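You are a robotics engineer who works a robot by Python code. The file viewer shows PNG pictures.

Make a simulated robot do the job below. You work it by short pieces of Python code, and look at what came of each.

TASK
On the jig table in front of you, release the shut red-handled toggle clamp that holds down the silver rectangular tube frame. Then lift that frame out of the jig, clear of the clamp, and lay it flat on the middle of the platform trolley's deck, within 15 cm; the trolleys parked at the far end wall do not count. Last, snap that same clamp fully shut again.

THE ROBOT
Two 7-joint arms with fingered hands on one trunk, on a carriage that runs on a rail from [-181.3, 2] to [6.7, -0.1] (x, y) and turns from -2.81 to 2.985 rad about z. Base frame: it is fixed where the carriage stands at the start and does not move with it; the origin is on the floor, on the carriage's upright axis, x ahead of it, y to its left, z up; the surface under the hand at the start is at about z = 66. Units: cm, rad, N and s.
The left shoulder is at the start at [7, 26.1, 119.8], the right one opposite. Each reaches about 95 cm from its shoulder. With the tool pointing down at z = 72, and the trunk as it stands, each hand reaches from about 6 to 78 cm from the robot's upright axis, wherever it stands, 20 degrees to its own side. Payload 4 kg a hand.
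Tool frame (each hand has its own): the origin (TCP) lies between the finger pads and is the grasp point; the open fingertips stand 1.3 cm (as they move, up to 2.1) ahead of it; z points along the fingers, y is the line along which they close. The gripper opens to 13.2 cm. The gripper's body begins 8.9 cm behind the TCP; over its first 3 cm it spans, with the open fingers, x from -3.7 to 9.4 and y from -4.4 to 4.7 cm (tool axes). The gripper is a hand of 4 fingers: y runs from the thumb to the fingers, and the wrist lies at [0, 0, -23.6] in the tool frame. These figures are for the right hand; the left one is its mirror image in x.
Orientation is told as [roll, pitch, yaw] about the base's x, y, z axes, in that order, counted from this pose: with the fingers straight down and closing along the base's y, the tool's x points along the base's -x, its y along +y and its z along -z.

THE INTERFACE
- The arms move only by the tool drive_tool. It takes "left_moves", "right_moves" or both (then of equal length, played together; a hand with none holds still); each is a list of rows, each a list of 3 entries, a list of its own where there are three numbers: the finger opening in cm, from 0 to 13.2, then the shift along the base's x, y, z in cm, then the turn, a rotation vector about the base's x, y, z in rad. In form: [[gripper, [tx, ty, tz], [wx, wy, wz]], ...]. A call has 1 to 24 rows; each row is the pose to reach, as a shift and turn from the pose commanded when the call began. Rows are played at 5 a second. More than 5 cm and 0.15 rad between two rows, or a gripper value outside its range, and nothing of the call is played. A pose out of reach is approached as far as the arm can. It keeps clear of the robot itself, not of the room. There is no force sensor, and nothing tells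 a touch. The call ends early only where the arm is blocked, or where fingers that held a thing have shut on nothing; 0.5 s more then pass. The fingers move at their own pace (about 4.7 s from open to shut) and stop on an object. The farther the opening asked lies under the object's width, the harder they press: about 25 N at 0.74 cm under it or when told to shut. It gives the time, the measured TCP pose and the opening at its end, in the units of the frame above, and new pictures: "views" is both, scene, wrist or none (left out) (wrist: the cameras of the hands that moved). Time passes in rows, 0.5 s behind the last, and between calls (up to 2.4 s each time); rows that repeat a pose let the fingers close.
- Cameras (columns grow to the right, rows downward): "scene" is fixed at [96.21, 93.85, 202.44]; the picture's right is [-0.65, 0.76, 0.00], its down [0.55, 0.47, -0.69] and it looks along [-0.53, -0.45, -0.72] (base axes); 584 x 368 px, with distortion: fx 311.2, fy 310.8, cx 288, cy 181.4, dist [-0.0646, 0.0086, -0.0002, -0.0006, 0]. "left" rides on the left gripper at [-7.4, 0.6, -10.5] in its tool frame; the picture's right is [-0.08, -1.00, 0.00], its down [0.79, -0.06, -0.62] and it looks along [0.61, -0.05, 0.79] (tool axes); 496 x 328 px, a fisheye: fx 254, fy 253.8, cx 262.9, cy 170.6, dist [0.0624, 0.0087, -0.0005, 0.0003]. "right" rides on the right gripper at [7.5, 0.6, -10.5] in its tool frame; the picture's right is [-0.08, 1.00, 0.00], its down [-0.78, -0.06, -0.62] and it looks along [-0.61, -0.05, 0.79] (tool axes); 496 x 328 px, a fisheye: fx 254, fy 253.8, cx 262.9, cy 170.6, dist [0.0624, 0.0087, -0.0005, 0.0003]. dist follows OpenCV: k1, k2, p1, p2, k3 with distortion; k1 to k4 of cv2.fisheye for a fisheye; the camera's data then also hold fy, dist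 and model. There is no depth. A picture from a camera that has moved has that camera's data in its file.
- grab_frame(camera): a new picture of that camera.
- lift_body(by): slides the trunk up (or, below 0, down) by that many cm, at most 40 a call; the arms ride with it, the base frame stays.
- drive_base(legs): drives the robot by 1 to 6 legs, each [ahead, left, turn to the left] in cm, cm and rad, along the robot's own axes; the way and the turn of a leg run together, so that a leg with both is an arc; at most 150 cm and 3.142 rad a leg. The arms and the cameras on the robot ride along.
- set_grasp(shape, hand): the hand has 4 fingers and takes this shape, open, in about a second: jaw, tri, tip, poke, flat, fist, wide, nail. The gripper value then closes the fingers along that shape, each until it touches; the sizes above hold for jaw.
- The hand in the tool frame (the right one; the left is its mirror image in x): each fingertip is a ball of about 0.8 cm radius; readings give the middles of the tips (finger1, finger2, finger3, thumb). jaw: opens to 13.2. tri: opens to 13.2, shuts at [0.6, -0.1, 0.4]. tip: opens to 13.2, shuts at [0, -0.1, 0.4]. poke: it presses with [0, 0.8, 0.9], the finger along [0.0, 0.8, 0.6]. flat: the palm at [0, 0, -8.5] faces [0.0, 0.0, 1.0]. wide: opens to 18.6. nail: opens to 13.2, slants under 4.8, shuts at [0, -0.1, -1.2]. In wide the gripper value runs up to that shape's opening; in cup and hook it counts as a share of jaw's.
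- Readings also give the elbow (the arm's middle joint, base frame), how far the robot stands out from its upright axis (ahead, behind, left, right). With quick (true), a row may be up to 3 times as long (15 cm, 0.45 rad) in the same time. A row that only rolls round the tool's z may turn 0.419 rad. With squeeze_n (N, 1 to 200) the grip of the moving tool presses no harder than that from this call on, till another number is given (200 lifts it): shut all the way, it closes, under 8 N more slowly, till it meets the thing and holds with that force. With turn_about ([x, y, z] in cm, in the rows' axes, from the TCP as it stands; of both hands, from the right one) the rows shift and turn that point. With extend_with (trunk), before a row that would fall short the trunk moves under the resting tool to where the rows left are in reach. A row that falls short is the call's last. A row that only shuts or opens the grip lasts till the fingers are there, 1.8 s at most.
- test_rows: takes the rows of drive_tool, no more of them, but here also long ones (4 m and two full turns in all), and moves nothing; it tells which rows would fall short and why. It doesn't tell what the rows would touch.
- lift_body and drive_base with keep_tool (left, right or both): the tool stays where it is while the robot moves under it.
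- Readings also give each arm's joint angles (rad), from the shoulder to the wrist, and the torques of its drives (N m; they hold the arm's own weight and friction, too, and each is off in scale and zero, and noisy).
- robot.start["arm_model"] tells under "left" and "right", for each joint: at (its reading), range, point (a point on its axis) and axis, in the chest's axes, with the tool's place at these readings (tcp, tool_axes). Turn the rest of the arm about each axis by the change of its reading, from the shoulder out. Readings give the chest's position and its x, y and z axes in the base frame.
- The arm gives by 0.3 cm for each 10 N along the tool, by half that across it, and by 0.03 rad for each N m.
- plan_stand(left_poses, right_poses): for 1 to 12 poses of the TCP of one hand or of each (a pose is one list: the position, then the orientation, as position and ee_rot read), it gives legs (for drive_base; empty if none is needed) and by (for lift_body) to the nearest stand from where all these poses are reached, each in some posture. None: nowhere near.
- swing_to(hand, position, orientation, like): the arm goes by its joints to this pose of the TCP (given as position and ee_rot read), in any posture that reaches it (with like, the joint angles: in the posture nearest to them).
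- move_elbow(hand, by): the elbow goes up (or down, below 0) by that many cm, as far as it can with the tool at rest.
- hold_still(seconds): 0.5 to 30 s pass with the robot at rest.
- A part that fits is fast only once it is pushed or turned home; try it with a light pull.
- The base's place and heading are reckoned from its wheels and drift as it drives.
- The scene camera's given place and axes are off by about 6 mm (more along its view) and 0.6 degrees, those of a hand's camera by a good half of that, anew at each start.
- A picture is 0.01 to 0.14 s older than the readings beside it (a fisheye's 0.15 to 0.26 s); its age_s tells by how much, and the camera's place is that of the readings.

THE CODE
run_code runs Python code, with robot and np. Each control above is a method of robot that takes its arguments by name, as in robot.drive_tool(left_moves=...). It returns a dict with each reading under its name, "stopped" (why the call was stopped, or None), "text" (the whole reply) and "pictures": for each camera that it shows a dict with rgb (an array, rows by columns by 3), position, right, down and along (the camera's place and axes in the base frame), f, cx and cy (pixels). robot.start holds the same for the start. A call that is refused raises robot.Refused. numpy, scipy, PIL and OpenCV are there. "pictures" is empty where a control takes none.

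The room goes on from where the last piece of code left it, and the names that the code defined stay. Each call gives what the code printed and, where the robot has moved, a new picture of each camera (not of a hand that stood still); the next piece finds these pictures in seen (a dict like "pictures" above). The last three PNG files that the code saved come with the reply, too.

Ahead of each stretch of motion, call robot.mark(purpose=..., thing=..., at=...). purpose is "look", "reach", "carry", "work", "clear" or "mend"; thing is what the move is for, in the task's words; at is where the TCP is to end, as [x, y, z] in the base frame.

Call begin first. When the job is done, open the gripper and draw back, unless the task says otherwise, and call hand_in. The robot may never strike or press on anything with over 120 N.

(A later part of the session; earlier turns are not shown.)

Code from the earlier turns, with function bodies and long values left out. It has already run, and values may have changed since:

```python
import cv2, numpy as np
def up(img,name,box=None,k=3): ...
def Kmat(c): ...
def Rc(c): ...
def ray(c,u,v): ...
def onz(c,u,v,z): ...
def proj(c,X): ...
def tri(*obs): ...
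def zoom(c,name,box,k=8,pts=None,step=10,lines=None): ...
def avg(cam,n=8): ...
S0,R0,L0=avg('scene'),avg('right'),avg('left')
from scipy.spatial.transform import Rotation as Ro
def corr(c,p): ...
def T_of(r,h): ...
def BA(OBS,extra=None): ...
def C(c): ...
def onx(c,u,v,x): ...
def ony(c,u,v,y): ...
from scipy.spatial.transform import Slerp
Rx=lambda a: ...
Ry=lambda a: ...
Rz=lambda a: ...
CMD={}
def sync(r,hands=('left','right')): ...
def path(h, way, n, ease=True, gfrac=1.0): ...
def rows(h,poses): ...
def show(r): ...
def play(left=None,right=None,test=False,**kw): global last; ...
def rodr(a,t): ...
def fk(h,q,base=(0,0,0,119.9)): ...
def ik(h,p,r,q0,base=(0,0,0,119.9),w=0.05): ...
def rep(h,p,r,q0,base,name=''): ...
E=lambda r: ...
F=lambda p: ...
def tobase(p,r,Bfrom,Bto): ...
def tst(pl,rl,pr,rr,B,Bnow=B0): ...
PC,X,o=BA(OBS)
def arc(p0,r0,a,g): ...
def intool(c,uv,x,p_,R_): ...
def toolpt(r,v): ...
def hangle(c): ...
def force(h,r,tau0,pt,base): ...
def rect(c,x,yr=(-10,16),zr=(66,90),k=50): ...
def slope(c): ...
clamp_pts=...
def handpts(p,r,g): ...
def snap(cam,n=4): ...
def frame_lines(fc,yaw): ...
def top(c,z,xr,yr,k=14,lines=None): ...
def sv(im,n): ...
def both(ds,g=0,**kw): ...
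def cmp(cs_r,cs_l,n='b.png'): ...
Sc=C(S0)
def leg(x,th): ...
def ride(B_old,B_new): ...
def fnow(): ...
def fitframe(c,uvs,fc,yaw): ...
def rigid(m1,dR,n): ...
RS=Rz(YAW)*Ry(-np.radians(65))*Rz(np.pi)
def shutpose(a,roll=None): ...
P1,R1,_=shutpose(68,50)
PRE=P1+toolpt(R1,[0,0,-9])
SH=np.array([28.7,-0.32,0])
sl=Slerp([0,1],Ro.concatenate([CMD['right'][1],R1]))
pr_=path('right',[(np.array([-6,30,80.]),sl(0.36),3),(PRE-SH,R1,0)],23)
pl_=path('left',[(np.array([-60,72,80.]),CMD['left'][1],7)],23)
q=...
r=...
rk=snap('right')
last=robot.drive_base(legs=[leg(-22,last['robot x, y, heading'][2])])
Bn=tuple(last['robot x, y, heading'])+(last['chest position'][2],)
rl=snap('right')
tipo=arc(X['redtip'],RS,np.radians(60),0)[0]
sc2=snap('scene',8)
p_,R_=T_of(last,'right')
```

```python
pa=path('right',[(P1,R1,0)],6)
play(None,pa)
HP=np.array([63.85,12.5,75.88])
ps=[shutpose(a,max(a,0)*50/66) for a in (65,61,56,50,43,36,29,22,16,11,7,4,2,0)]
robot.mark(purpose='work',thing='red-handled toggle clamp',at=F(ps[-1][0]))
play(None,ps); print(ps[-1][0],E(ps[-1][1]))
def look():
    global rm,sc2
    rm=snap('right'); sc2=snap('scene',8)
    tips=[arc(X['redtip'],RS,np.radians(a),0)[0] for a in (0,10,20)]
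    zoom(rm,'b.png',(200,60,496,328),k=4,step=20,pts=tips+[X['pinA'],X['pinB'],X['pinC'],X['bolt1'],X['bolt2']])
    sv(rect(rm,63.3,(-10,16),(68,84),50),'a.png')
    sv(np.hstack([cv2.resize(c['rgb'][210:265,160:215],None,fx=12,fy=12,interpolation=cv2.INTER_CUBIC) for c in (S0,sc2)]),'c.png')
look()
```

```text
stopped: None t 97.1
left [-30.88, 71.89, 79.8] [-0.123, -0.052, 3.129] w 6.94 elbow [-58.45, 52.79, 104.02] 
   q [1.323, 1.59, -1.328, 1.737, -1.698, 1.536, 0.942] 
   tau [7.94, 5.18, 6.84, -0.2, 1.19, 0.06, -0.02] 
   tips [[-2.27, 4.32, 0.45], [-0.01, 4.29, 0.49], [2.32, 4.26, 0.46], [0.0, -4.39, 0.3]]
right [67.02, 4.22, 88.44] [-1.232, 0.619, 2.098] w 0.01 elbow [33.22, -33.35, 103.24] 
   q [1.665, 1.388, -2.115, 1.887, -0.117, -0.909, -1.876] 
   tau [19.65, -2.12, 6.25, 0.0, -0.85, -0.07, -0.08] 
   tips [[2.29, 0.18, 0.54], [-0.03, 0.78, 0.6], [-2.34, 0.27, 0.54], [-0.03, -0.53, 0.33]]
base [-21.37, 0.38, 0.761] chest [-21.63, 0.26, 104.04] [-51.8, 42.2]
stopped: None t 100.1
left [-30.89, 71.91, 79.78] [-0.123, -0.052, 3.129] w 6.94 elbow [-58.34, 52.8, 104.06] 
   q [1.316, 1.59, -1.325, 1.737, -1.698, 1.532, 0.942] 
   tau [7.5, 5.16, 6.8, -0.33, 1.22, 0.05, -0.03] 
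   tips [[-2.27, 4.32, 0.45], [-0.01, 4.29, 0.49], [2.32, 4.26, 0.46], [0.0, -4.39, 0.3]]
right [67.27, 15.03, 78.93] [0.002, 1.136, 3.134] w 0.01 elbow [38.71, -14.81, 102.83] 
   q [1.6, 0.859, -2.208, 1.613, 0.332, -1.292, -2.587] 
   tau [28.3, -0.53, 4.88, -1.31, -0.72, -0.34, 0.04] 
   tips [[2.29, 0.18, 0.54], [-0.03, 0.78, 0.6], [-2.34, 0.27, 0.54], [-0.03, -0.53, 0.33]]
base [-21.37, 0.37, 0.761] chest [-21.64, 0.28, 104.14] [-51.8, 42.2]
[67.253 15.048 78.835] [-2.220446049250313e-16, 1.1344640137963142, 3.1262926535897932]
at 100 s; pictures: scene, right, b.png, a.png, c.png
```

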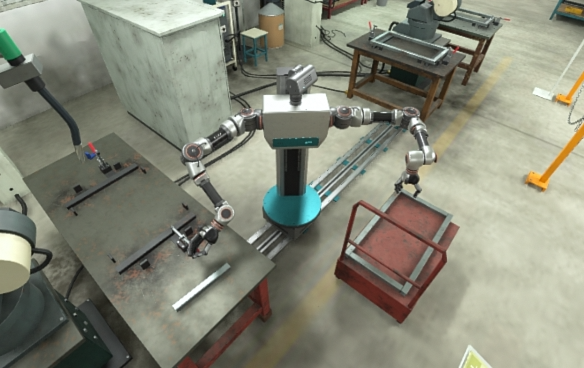

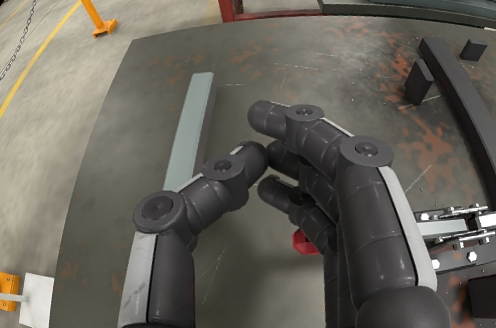

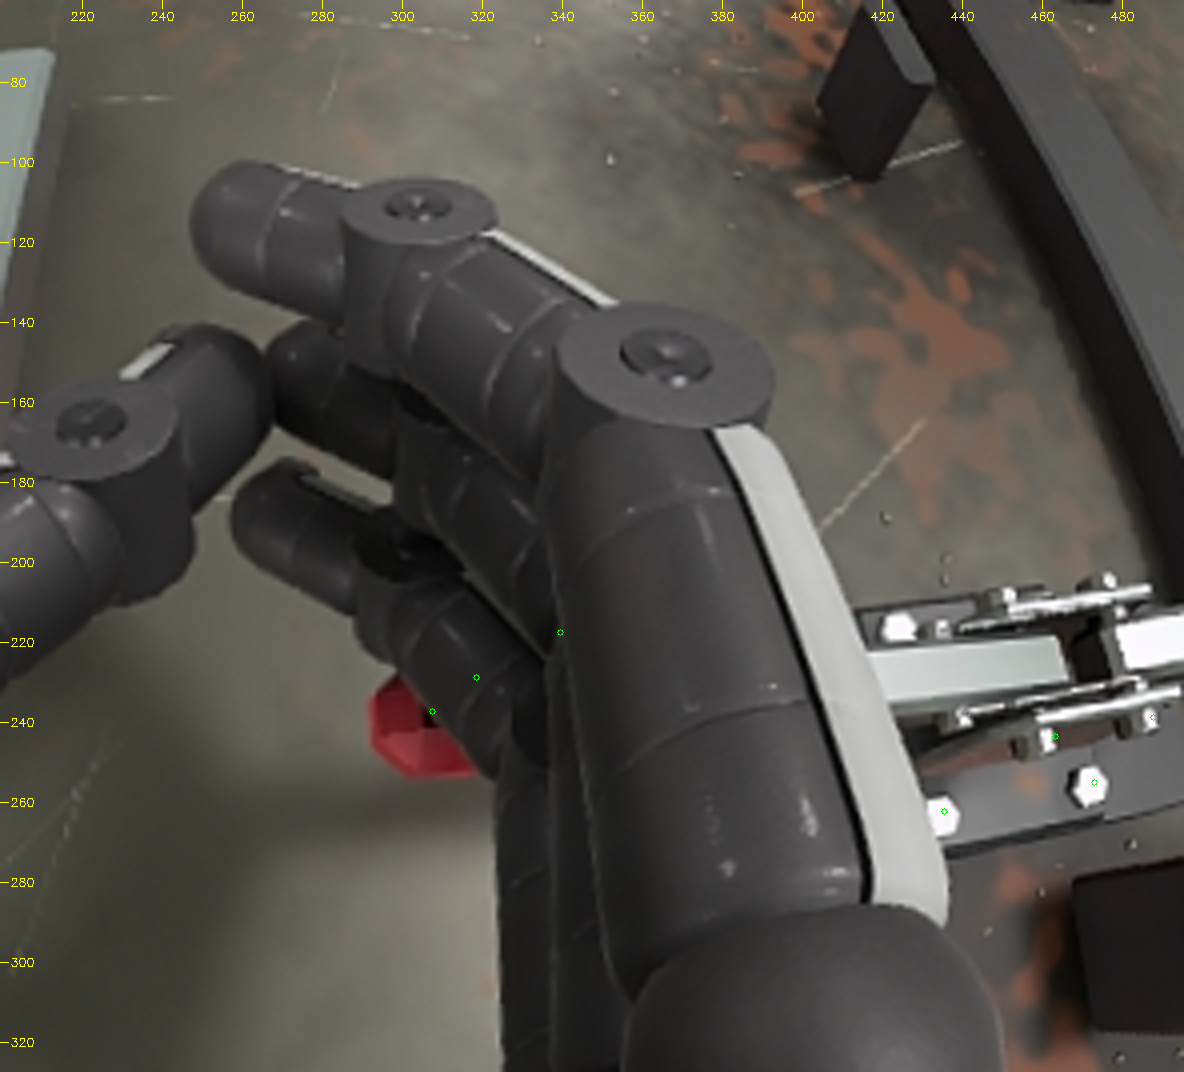

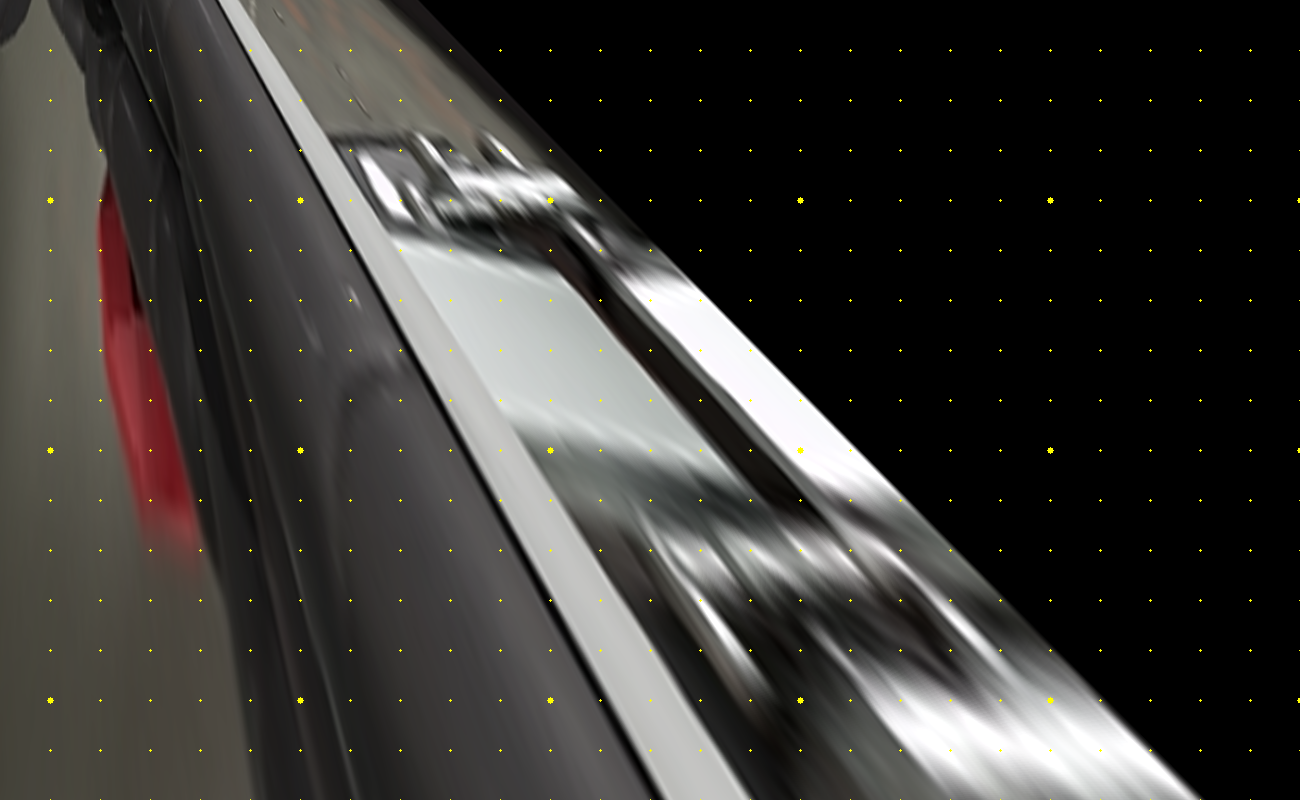

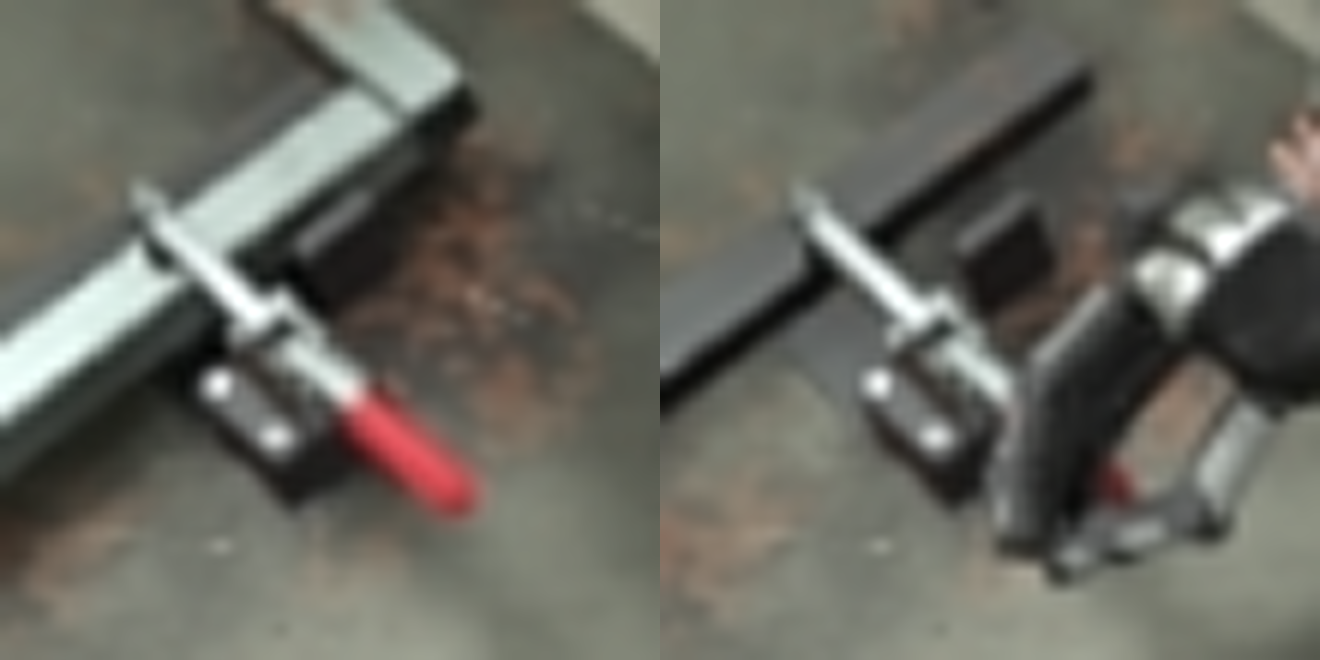

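```python
t0=np.array(last['right_joint torques']); p,r_,_=CMD['right']
play(None,[(p+[0,0,-d],r_,0) for d in (0.4,0.8,1.2)])
print(force('right',last,t0,[64,12.4,76.7],Bn))
look()
```

```text
stopped: None t 101.0
left [-31.09, 71.94, 79.64] [-0.125, -0.05, 3.13] w 6.94 elbow [-58.34, 52.8, 104.06] 
   q [1.316, 1.59, -1.325, 1.737, -1.698, 1.531, 0.942] 
   tau [7.25, 4.8, 6.67, -0.28, 1.18, -0.04, -0.01] 
   tips [[-2.27, 4.32, 0.45], [-0.01, 4.29, 0.49], [2.32, 4.26, 0.46], [0.0, -4.39, 0.3]]
right [67.23, 14.95, 78.62] [0.014, 1.138, 3.142] w 0.01 elbow [38.72, -14.58, 102.76] 
   q [1.588, 0.852, -2.208, 1.597, 0.33, -1.283, -2.583] 
   tau [13.03, -1.89, 1.05, 3.43, 1.59, 2.46, 0.4] 
   tips [[2.29, 0.18, 0.54], [-0.03, 0.78, 0.6], [-2.34, 0.27, 0.54], [-0.03, -0.53, 0.33]]
base [-21.37, 0.38, 0.761] chest [-21.83, 0.14, 104.1] [-51.8, 42.2]
(array([ -3.3,   3.6, -19. ]), array([-3.3,  1.7,  1.2,  0.2, -0.5,  0. , -0.3]))
at 101 s; pictures: scene, right, b.png, a.png, c.png
```

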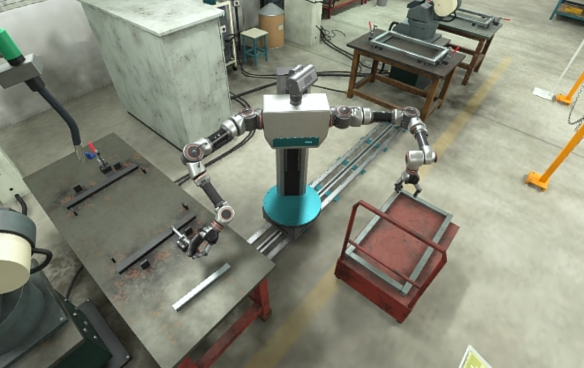

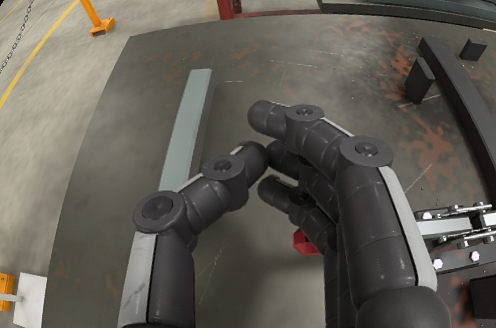

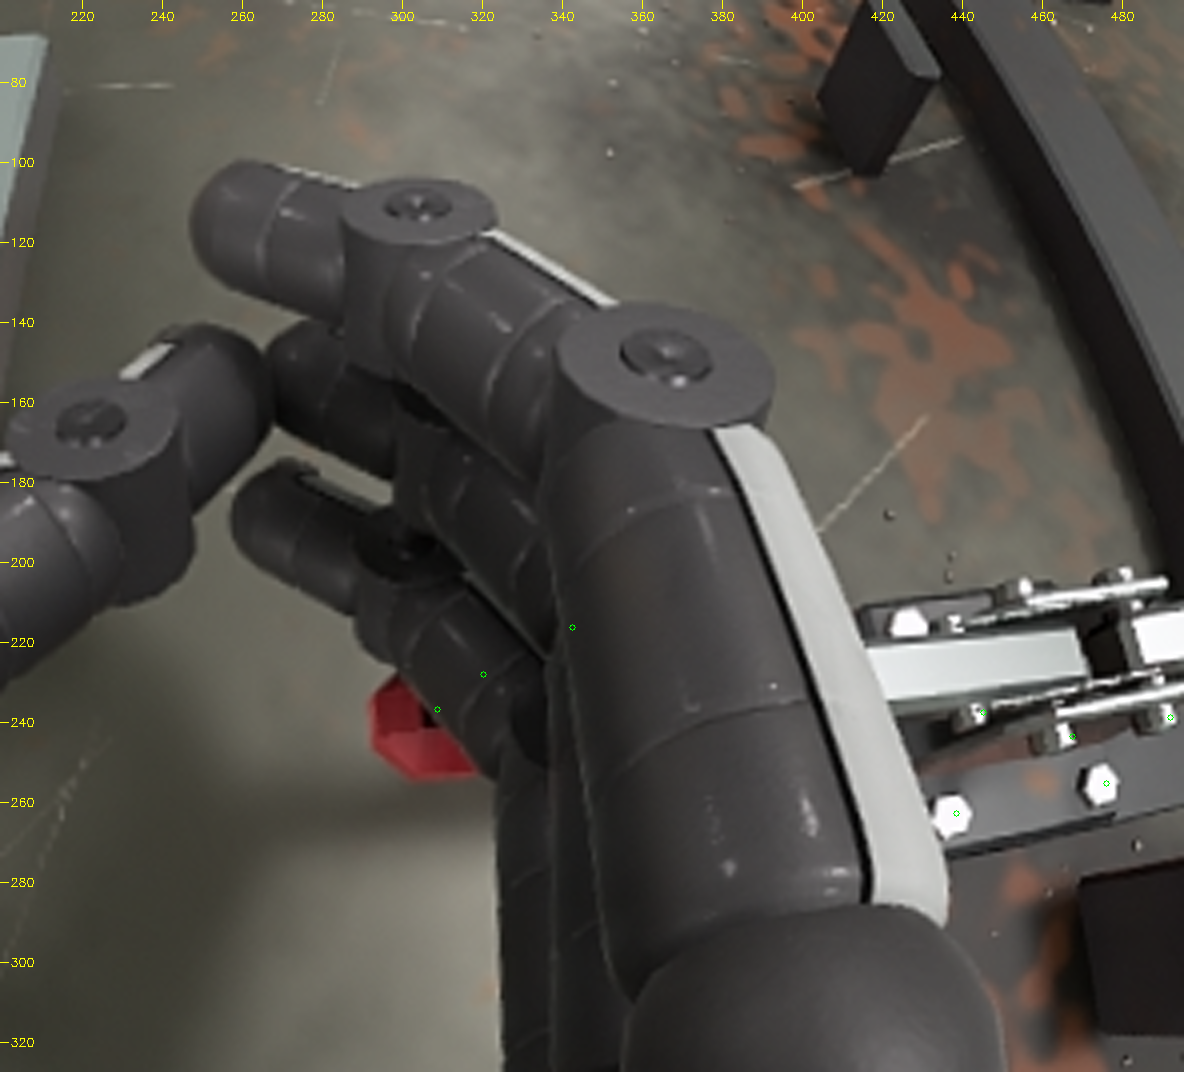

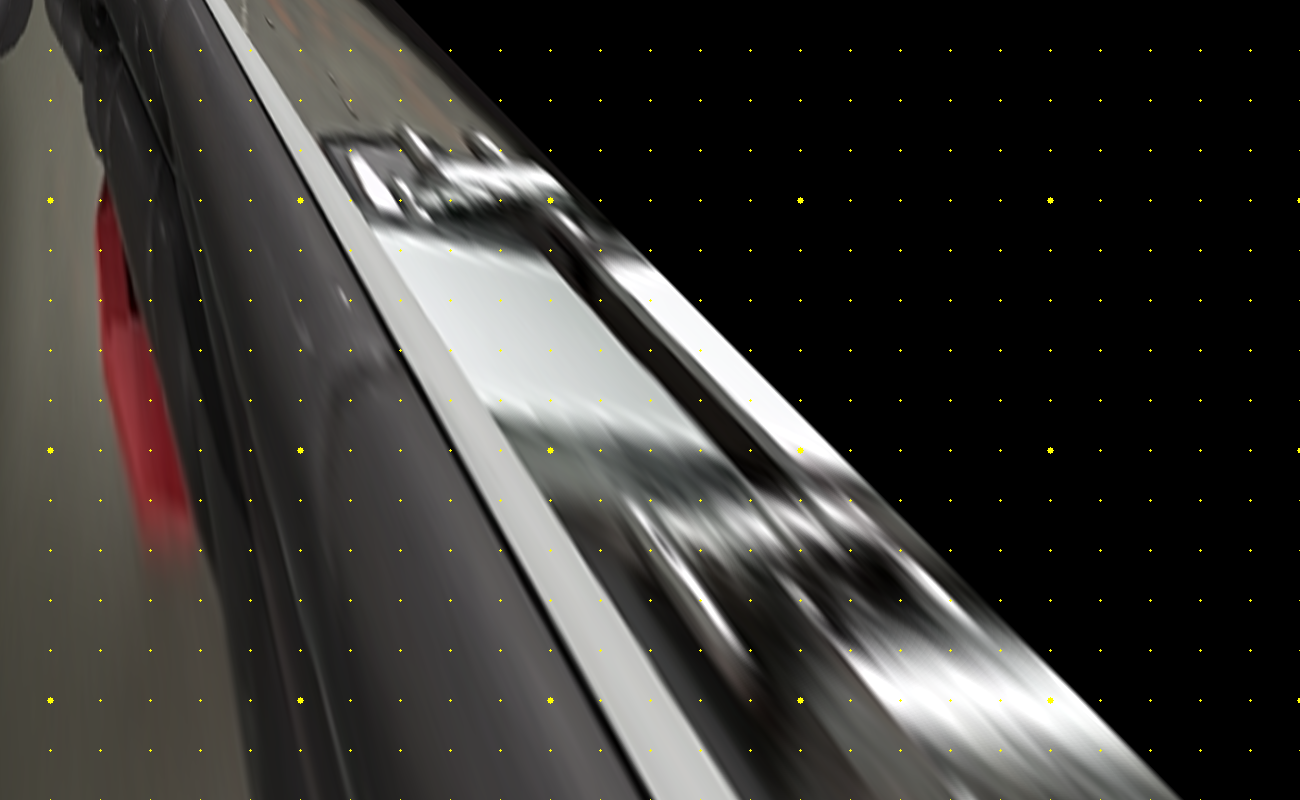

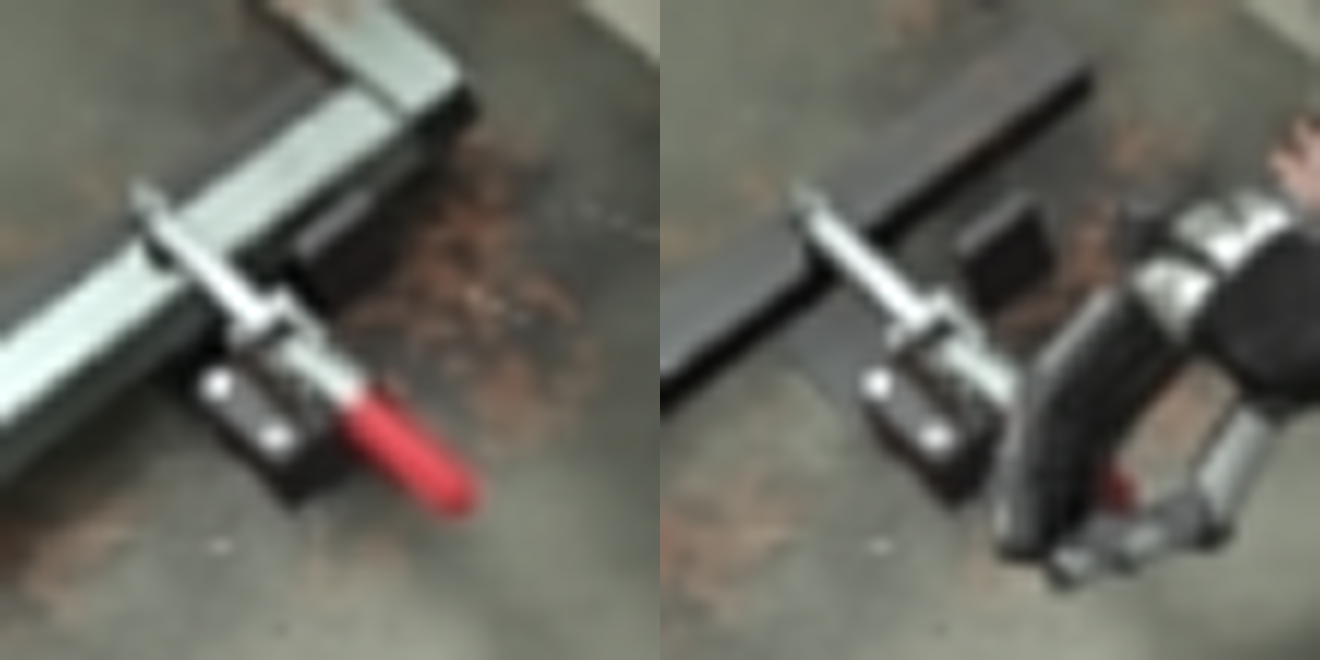

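```python
p,r_,_=CMD['right']; END=np.array([56,12,95.])
robot.mark(purpose='clear',thing='red-handled toggle clamp',at=F(END))
play(None,path('right',[(p+[-1,0,5],r_,1.5),(END,r_,10)],12))
sc2=snap('scene',8); rm=snap('right')
sv(np.hstack([cv2.resize(c['rgb'][210:265,160:215],None,fx=12,fy=12,interpolation=cv2.INTER_CUBIC) for c in (S0,sc2)]),'a.png')
def redc(c,box):
    x0,y0,x1,y1=box; im=c['rgb'][y0:y1,x0:x1].astype(float); w=np.clip((im[...,0]-im[...,1])/(im[...,0]+im[...,1]+20)-0.2,0,0.15)
    v,u=np.mgrid[y0:y1,x0:x1]; return ((w*u).sum()/w.sum()).round(2),((w*v).sum()/w.sum()).round(2)
print('clamp',redc(S0,(185,239,203,256)),redc(sc2,(185,239,203,256)),'per 2 deg',proj(Sc,arc(np.array([63.8,10.2,75.6]),RS,0.035,0)[0])-proj(Sc,[63.8,10.2,75.6]))
print('twin',redc(S0,(84,138,98,154)),redc(sc2,(84,138,98,154)))
sv(np.vstack([cv2.resize(c['rgb'],None,fx=2,fy=2,interpolation=cv2.INTER_CUBIC) for c in (S0,sc2)]),'b.png')
zoom(rm,'c.png',(200,60,496,328),k=4,step=20,pts=[X[n] for n in('redtip','pinA','pinB','pinC','bolt1','bolt2','spin')])
```

```text
stopped: None t 103.9
left [-30.92, 72.07, 79.63] [-0.124, -0.053, 3.131] w 6.94 elbow [-58.36, 52.76, 103.95] 
   q [1.319, 1.59, -1.321, 1.737, -1.696, 1.539, 0.942] 
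   tau [7.54, 4.39, 6.94, -0.29, 1.09, 0.12, -0.01] 
   tips [[-2.27, 4.32, 0.45], [-0.01, 4.29, 0.49], [2.32, 4.26, 0.46], [0.0, -4.39, 0.3]]
right [55.91, 12.05, 95.06] [-0.003, 1.137, 3.128] w 7.76 elbow [37.36, -21.24, 109.29] 
   q [1.906, 1.025, -2.115, 2.161, 0.508, -1.693, -2.738] 
   tau [25.2, -3.72, 5.95, -0.81, -1.22, -0.28, -0.04] 
   tips [[2.27, 4.67, 0.54], [0.0, 4.57, 0.6], [-2.35, 4.59, 0.56], [0.0, -4.65, 0.43]]
base [-21.37, 0.37, 0.761] chest [-21.62, 0.21, 103.75] [-51.8, 42.2]
clamp (np.float64(193.24), np.float64(247.36)) (np.float64(193.12), np.float64(247.27)) per 2 deg [[-0.172 -0.36 ]]
twin (np.float64(91.37), np.float64(146.83)) (np.float64(91.41), np.float64(146.89))
at 104 s; pictures: scene, right, a.png, b.png, c.png
```

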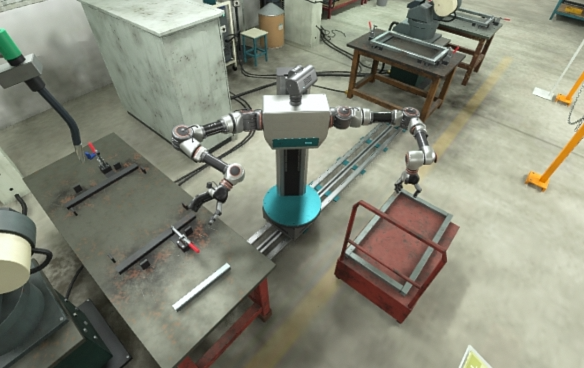

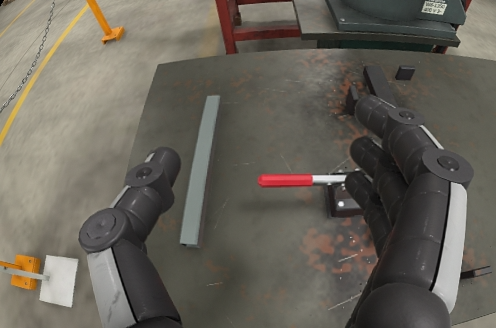

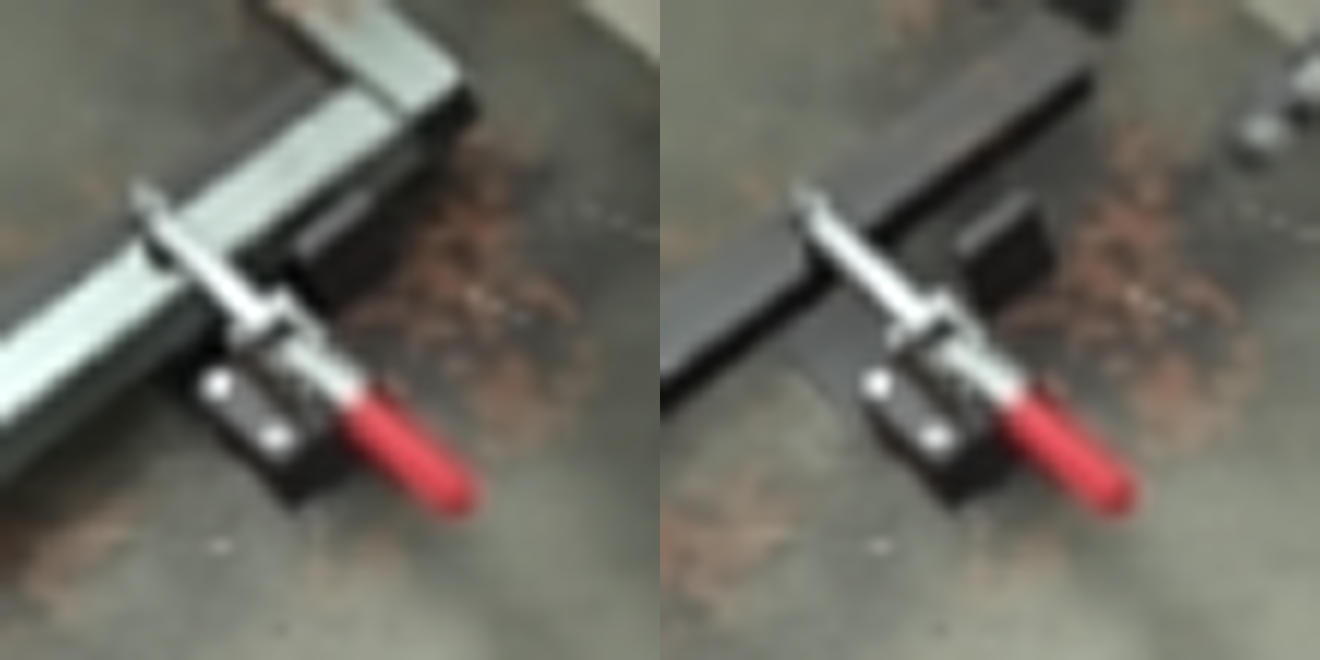

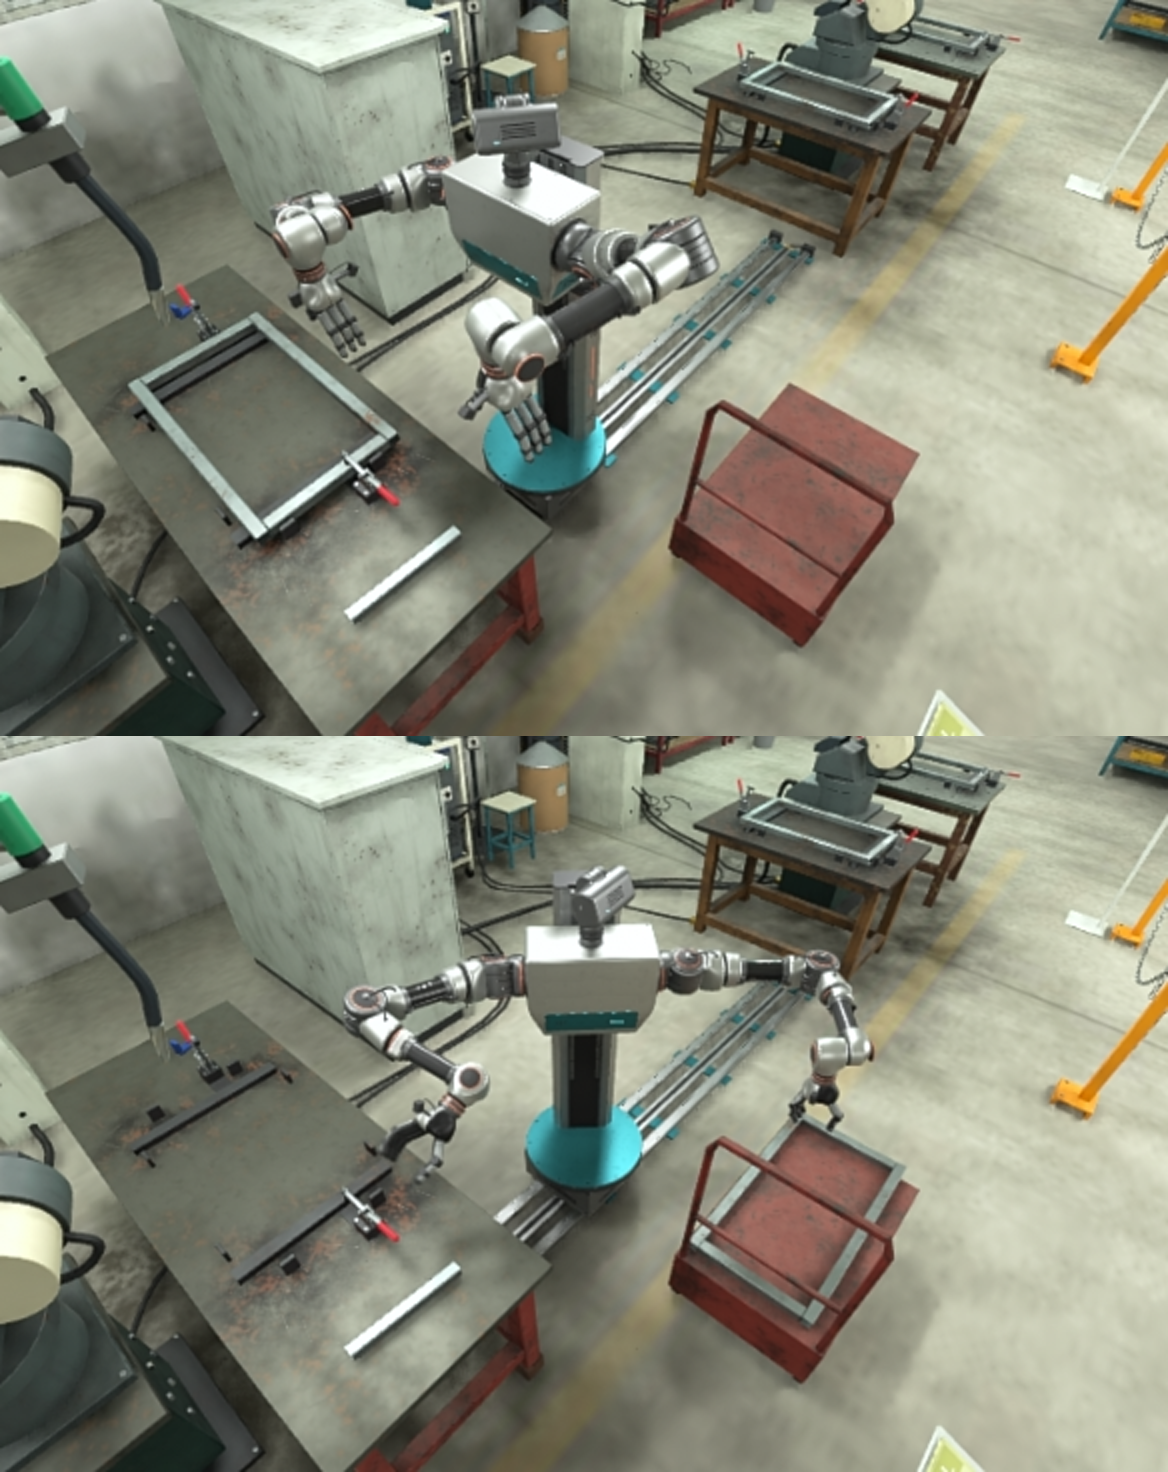

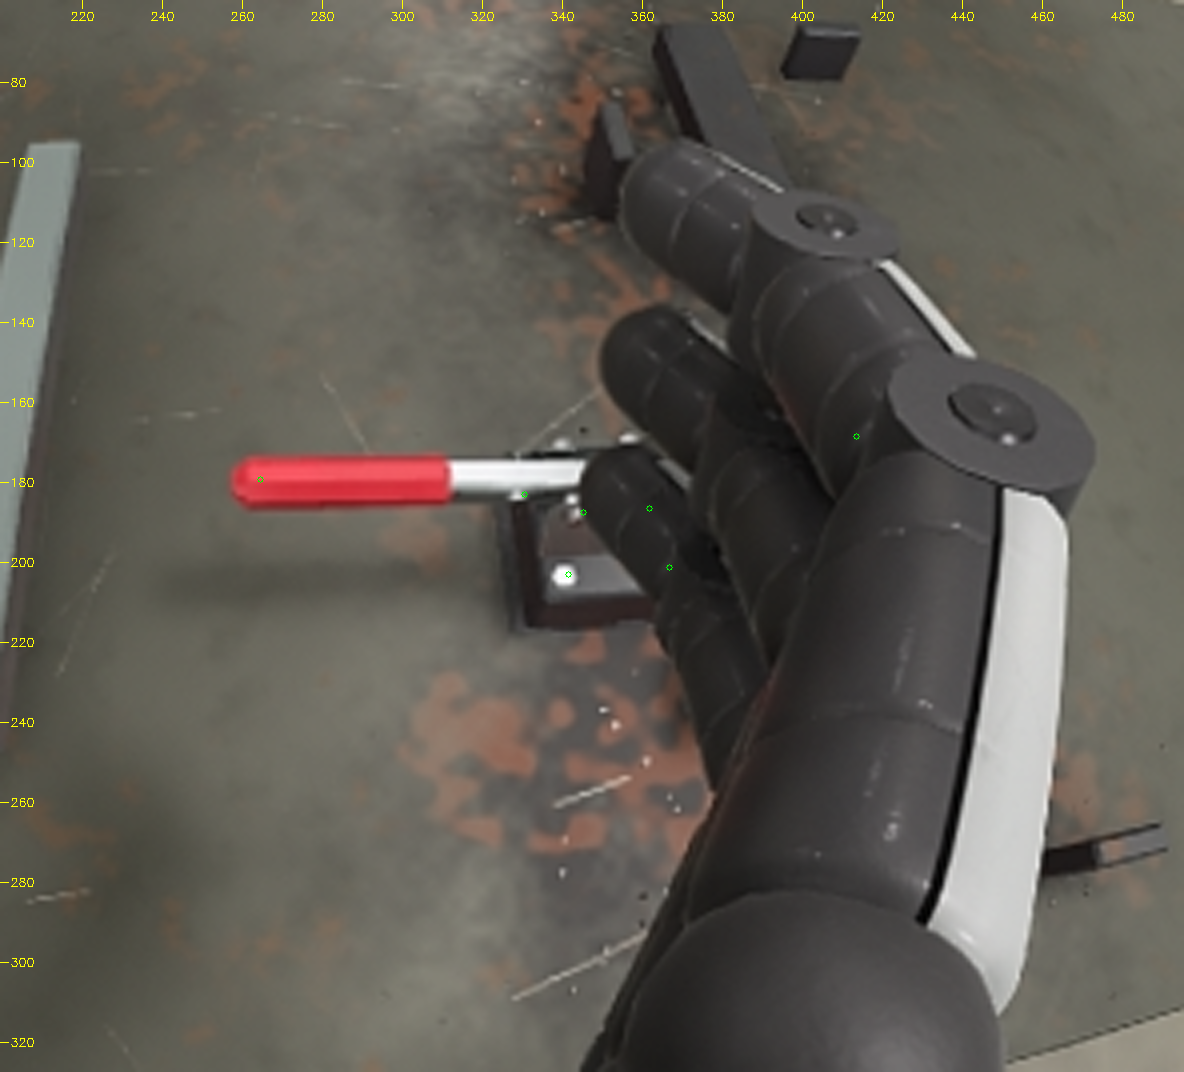

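Request:
hand_in()

```text
Handed in.
```

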